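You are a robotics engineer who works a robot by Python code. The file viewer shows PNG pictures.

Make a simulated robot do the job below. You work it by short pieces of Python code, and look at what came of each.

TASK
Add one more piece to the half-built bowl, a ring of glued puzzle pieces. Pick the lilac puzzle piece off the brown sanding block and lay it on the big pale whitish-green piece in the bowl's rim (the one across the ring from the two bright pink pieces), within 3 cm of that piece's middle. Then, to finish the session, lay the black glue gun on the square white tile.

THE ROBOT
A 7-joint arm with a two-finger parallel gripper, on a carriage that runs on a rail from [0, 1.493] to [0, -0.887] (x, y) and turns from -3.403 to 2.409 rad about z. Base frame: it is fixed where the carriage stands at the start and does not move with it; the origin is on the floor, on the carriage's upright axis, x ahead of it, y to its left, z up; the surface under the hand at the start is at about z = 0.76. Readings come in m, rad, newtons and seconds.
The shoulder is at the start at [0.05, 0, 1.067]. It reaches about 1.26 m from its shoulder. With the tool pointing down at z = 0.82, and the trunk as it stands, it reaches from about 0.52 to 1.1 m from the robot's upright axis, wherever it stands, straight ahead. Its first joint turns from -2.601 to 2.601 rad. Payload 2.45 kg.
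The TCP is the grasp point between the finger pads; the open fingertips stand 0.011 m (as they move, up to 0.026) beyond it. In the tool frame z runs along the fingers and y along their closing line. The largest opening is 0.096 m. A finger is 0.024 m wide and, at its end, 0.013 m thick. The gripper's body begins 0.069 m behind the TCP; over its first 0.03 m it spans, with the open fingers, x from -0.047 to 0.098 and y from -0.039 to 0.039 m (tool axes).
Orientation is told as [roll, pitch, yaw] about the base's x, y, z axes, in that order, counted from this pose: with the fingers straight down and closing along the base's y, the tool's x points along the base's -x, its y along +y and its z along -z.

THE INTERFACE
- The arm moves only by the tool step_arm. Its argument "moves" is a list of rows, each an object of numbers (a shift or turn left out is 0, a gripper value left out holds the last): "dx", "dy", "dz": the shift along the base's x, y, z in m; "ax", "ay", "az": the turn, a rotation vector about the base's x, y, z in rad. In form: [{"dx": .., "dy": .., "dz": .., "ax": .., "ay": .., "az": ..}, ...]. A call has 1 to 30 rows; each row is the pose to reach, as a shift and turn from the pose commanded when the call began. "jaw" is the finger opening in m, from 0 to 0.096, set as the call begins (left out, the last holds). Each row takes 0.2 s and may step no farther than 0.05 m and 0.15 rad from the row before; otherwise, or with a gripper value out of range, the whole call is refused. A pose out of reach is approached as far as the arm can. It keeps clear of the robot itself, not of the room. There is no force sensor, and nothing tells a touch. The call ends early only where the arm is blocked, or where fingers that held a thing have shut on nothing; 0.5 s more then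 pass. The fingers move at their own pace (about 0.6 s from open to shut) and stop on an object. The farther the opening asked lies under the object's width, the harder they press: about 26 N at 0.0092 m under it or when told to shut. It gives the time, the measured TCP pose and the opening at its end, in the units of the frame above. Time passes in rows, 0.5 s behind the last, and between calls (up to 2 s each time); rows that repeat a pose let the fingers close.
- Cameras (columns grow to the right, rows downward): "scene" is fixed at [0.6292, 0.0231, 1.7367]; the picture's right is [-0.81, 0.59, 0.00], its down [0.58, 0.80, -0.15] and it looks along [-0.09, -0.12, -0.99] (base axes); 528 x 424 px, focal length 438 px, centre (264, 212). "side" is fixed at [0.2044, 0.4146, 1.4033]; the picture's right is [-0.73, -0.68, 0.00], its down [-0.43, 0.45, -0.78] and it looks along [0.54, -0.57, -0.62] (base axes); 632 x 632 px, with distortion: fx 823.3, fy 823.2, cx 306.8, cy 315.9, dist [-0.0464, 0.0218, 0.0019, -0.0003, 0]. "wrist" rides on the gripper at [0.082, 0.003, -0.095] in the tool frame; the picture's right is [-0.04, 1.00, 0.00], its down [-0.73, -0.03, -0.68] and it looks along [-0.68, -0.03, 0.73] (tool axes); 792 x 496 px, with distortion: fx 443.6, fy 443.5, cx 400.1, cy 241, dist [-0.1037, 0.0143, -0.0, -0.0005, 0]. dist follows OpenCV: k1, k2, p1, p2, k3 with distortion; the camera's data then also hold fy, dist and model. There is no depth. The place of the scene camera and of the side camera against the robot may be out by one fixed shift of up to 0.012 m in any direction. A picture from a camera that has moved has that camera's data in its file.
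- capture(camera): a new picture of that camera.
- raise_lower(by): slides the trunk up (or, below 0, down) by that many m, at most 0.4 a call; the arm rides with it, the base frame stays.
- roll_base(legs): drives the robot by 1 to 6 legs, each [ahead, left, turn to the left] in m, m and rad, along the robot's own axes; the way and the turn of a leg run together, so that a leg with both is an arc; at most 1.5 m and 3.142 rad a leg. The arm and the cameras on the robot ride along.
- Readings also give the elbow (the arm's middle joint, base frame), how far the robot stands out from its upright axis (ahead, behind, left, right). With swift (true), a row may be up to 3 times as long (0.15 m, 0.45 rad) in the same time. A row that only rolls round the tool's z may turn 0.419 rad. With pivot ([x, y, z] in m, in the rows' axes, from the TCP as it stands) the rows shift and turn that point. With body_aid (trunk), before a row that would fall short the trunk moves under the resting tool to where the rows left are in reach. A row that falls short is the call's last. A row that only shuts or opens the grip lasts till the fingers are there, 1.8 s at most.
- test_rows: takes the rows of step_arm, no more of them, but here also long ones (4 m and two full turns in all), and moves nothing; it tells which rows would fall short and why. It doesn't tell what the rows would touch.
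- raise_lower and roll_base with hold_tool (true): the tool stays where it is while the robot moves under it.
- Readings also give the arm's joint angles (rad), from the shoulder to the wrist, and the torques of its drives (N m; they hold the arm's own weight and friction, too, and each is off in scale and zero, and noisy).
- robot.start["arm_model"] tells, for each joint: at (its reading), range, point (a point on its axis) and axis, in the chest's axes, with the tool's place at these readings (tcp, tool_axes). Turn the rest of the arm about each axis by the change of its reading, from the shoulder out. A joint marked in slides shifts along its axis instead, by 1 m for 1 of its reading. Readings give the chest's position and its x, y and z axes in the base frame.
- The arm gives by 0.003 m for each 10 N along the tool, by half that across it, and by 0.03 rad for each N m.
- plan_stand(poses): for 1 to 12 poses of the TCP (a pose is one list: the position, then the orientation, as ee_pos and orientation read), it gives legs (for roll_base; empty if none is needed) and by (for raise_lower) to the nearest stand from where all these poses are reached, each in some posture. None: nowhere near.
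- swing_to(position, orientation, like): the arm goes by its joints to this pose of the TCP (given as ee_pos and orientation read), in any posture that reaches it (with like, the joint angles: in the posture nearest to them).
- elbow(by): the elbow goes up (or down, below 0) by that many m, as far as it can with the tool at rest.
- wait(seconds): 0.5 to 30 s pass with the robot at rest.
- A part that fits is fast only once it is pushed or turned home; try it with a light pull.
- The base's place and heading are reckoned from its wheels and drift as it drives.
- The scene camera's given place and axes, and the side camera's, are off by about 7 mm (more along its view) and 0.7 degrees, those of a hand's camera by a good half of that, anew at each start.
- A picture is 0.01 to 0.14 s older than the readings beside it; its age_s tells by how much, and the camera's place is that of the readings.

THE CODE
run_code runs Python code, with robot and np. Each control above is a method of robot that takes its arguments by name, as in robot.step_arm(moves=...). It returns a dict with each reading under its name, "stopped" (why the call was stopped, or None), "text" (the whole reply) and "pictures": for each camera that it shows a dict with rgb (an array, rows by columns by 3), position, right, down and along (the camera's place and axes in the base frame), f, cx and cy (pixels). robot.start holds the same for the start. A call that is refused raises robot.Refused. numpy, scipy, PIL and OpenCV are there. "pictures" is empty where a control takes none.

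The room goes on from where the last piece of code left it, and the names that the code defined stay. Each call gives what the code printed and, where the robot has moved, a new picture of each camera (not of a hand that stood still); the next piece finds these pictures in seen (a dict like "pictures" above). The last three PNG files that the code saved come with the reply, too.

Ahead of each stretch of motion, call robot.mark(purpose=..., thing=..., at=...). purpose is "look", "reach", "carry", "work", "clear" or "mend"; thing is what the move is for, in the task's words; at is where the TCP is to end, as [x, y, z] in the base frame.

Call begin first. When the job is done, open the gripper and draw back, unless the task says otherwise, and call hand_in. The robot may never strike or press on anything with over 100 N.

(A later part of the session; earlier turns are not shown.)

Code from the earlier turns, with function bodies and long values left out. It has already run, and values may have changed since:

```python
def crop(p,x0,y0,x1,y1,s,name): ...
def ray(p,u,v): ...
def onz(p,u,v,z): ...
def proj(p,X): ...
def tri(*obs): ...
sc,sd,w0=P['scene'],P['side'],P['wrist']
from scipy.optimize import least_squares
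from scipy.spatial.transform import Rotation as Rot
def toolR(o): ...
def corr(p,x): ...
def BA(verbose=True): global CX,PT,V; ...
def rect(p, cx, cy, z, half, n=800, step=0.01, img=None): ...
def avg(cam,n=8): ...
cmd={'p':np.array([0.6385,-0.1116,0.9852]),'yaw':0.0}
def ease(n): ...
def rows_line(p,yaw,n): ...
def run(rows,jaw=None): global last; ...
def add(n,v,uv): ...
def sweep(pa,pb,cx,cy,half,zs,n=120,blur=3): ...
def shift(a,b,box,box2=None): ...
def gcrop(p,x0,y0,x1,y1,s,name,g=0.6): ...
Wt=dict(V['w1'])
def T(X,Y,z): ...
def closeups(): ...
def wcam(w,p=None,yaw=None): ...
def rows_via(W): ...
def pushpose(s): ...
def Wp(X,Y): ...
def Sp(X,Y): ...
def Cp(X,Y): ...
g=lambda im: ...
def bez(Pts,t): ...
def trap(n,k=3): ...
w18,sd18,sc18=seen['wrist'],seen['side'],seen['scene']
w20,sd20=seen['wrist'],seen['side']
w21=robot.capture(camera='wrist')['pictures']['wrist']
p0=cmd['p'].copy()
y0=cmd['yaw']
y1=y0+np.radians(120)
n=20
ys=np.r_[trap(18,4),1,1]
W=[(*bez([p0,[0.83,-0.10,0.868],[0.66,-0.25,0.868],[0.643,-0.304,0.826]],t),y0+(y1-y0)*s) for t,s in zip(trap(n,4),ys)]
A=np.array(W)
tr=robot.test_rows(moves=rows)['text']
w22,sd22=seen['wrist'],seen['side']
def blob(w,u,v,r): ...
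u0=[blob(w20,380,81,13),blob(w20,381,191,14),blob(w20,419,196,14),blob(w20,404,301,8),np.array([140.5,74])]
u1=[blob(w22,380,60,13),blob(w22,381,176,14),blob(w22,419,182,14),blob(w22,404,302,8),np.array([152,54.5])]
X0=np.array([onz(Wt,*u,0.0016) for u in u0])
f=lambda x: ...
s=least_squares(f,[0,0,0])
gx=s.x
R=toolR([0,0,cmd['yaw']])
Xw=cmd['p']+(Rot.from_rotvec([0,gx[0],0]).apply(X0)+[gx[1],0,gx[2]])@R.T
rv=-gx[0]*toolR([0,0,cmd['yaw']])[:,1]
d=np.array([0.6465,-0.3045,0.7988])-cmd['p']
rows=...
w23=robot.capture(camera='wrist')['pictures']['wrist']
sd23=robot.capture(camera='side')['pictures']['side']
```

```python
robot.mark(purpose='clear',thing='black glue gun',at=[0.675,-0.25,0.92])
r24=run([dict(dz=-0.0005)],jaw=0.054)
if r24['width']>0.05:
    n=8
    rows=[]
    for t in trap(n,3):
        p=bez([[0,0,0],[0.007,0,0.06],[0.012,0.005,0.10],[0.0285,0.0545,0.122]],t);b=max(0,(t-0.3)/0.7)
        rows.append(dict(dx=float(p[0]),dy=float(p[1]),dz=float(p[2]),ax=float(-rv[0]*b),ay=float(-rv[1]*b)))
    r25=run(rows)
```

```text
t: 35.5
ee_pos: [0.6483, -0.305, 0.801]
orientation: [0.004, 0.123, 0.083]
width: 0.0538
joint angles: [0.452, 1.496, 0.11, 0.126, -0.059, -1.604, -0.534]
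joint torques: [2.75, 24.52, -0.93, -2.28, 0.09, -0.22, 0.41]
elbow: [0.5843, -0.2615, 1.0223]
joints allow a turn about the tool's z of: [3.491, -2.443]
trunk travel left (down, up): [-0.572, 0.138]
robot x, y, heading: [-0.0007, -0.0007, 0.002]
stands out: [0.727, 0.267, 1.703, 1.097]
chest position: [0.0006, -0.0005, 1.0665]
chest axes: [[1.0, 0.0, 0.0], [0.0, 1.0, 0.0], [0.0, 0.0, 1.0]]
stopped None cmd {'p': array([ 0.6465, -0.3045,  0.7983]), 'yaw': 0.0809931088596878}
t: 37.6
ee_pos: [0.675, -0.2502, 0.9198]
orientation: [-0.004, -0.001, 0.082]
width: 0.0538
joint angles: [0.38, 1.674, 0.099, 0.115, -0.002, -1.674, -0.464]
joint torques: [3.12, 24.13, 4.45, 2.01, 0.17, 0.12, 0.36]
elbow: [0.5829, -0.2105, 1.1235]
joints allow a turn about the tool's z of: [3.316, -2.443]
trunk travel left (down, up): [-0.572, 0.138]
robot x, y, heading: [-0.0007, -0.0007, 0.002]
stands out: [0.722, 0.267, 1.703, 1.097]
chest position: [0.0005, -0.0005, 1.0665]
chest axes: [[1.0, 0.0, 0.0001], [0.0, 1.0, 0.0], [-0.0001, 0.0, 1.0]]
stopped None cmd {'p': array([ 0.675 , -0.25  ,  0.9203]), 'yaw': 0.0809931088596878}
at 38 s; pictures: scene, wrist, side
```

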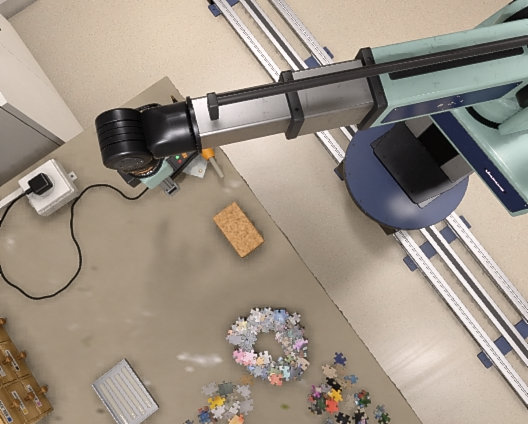

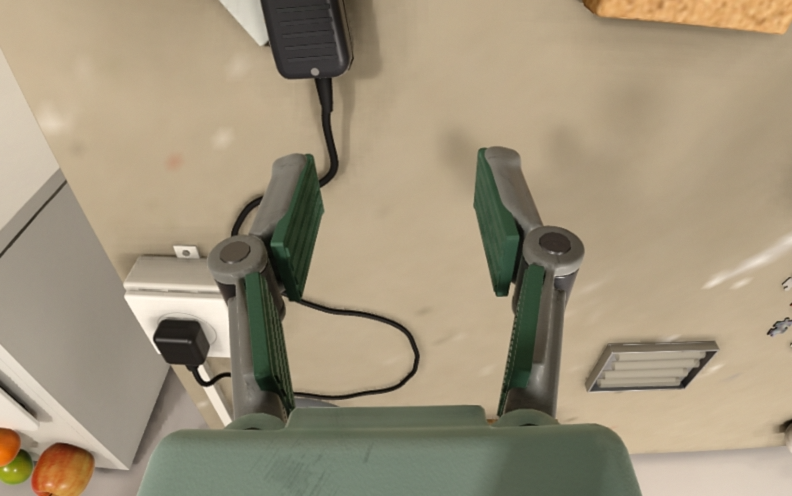

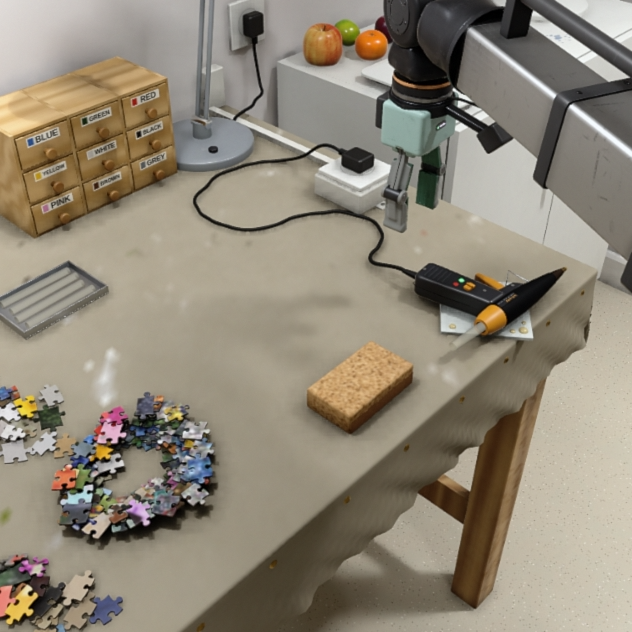

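```python
sA=seen['side'];wA=seen['wrist']
robot.wait(seconds=1.0)
sB=robot.capture(camera='side')['pictures']['side'];wB=robot.capture(camera='wrist')['pictures']['wrist'];cB=robot.capture(camera='scene')['pictures']['scene']
print('gun rest',shift(sA,sB,(415,262,565,335)),shift(wA,wB,(262,10,356,90)))
print('tile',shift(sd,sB,(510,322,538,342)),'bowl',shift(sd,sB,(52,440,215,495)),'piece',shift(sd18,sB,(125,498,155,528)),'block',shift(sd,sB,(295,380,335,425),(300,384)),'tray',shift(sd,sB,(5,258,108,338)))
for n,a,b in[('LED',(462.5,280.5),(178,156))]: print(n,tri((V['sd'],*a),(V['sc'],*b)))
crop(sB,400,235,595,365,6,'a.png');crop(sB,40,385,230,555,5,'b.png');crop(cB,140,115,240,200,9,'c.png')
```

```text
gun rest (array([ 0.0007, -0.0005], dtype=float32), 1.0) (array([-0.2581, -0.7316], dtype=float32), 0.998)
tile (array([0.7844, 1.1588], dtype=float32), 0.762) bowl (array([0.0037, 0.0118], dtype=float32), 0.995) piece (array([0.0166, 0.0165], dtype=float32), 1.0) block (array([5.6962, 4.0353], dtype=float32), 0.996) tray (array([ 0.0265, -0.0026], dtype=float32), 0.997)
LED (array([ 0.6267, -0.3054,  0.7954]), [0.0009, 0.0009])
at 39 s; pictures: scene, wrist, side, a.png, b.png, c.png
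```

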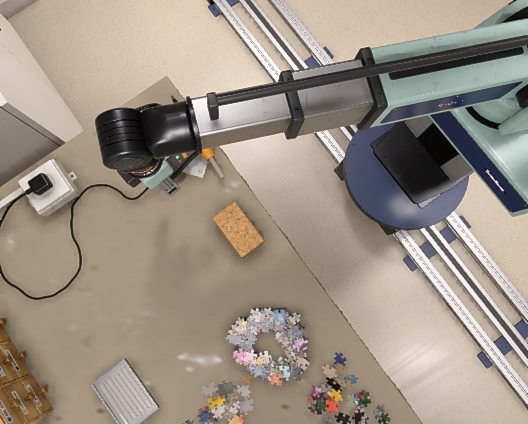

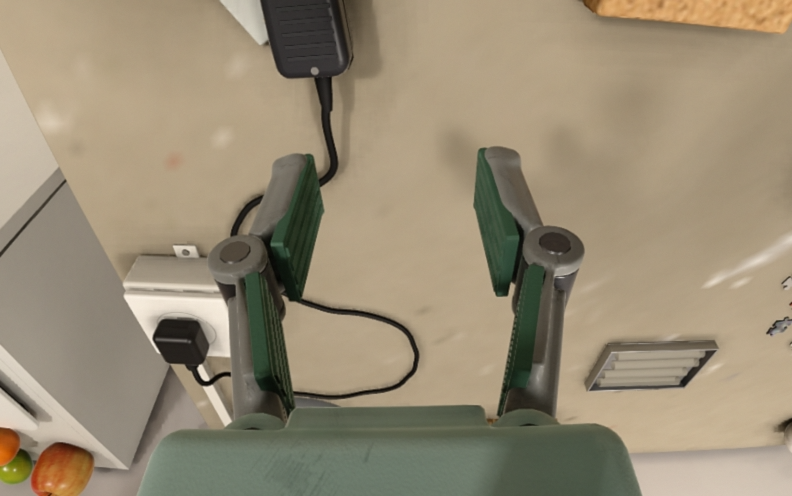

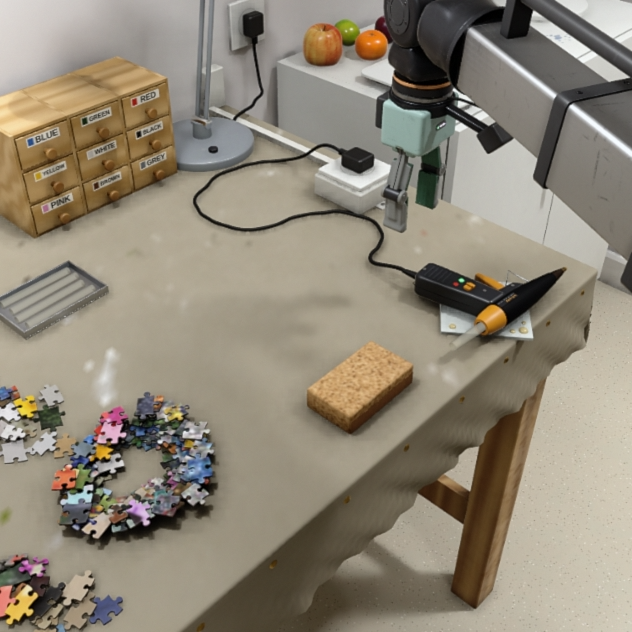

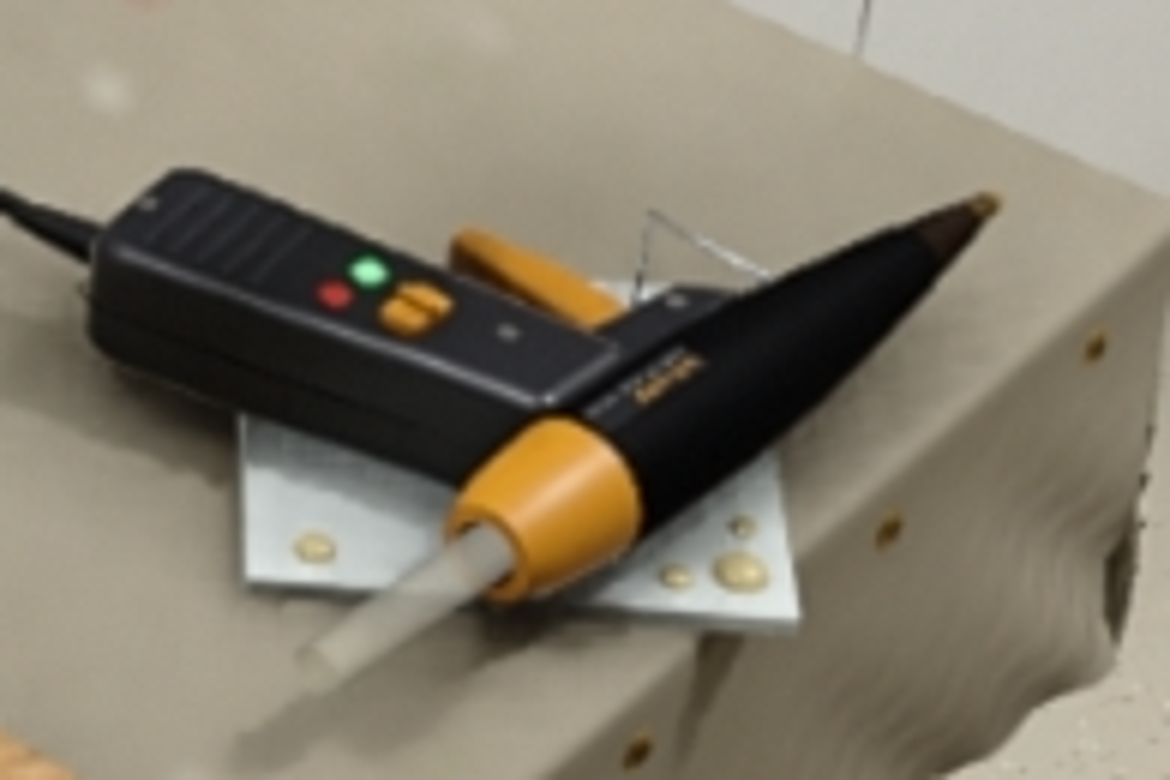

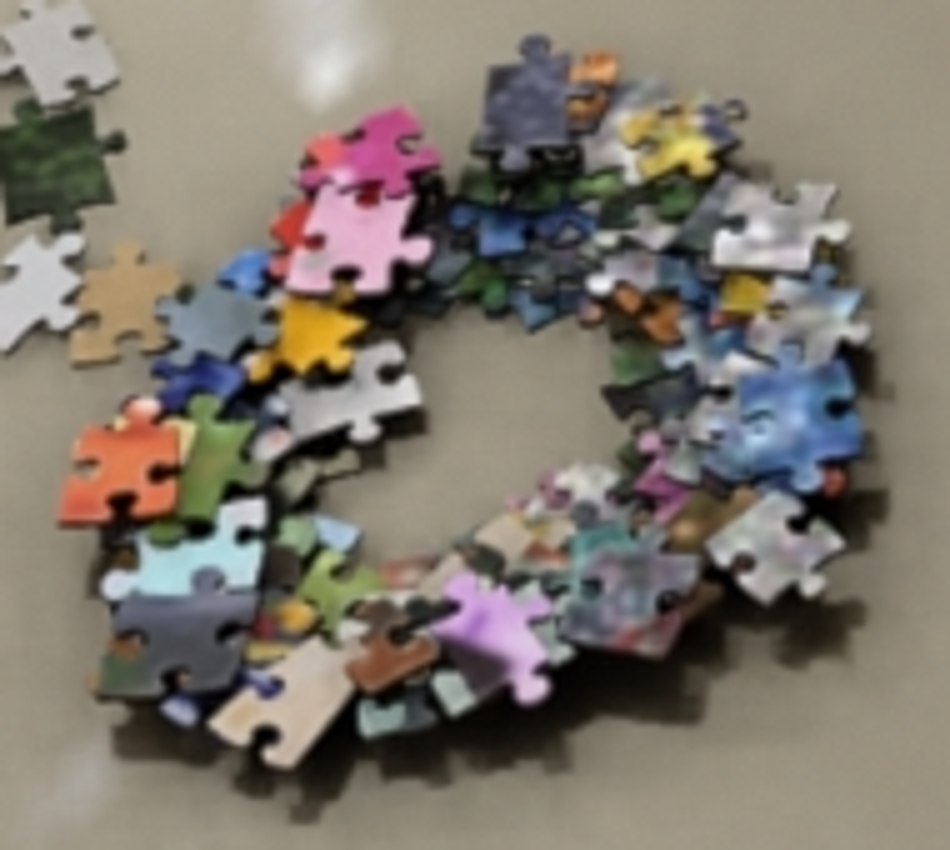

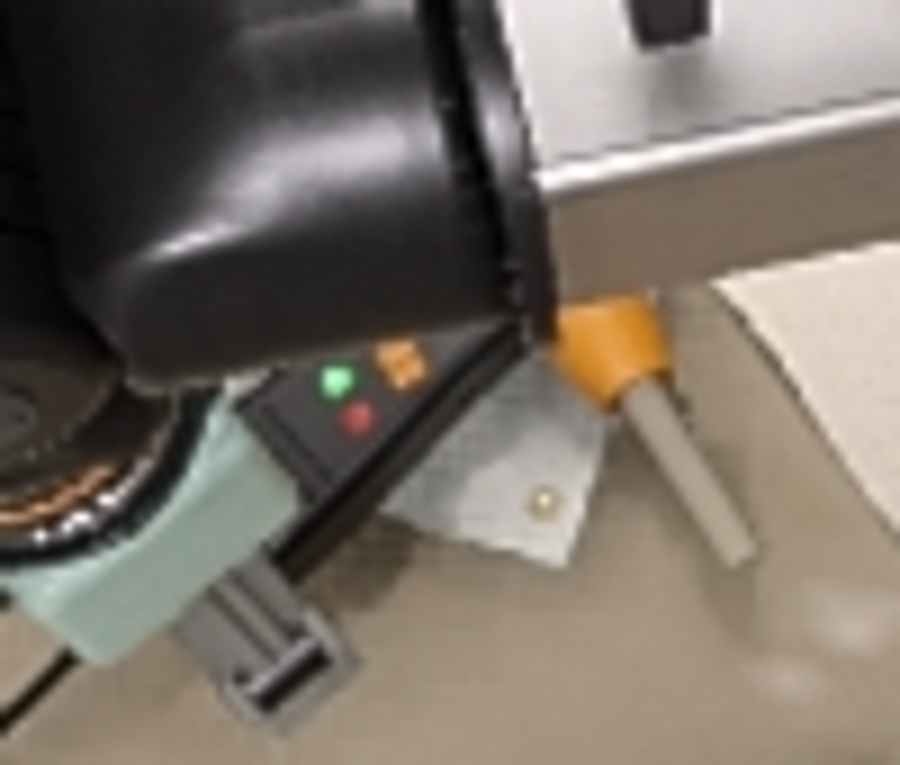

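Request:
hand_in()

```text
Handed in.
```

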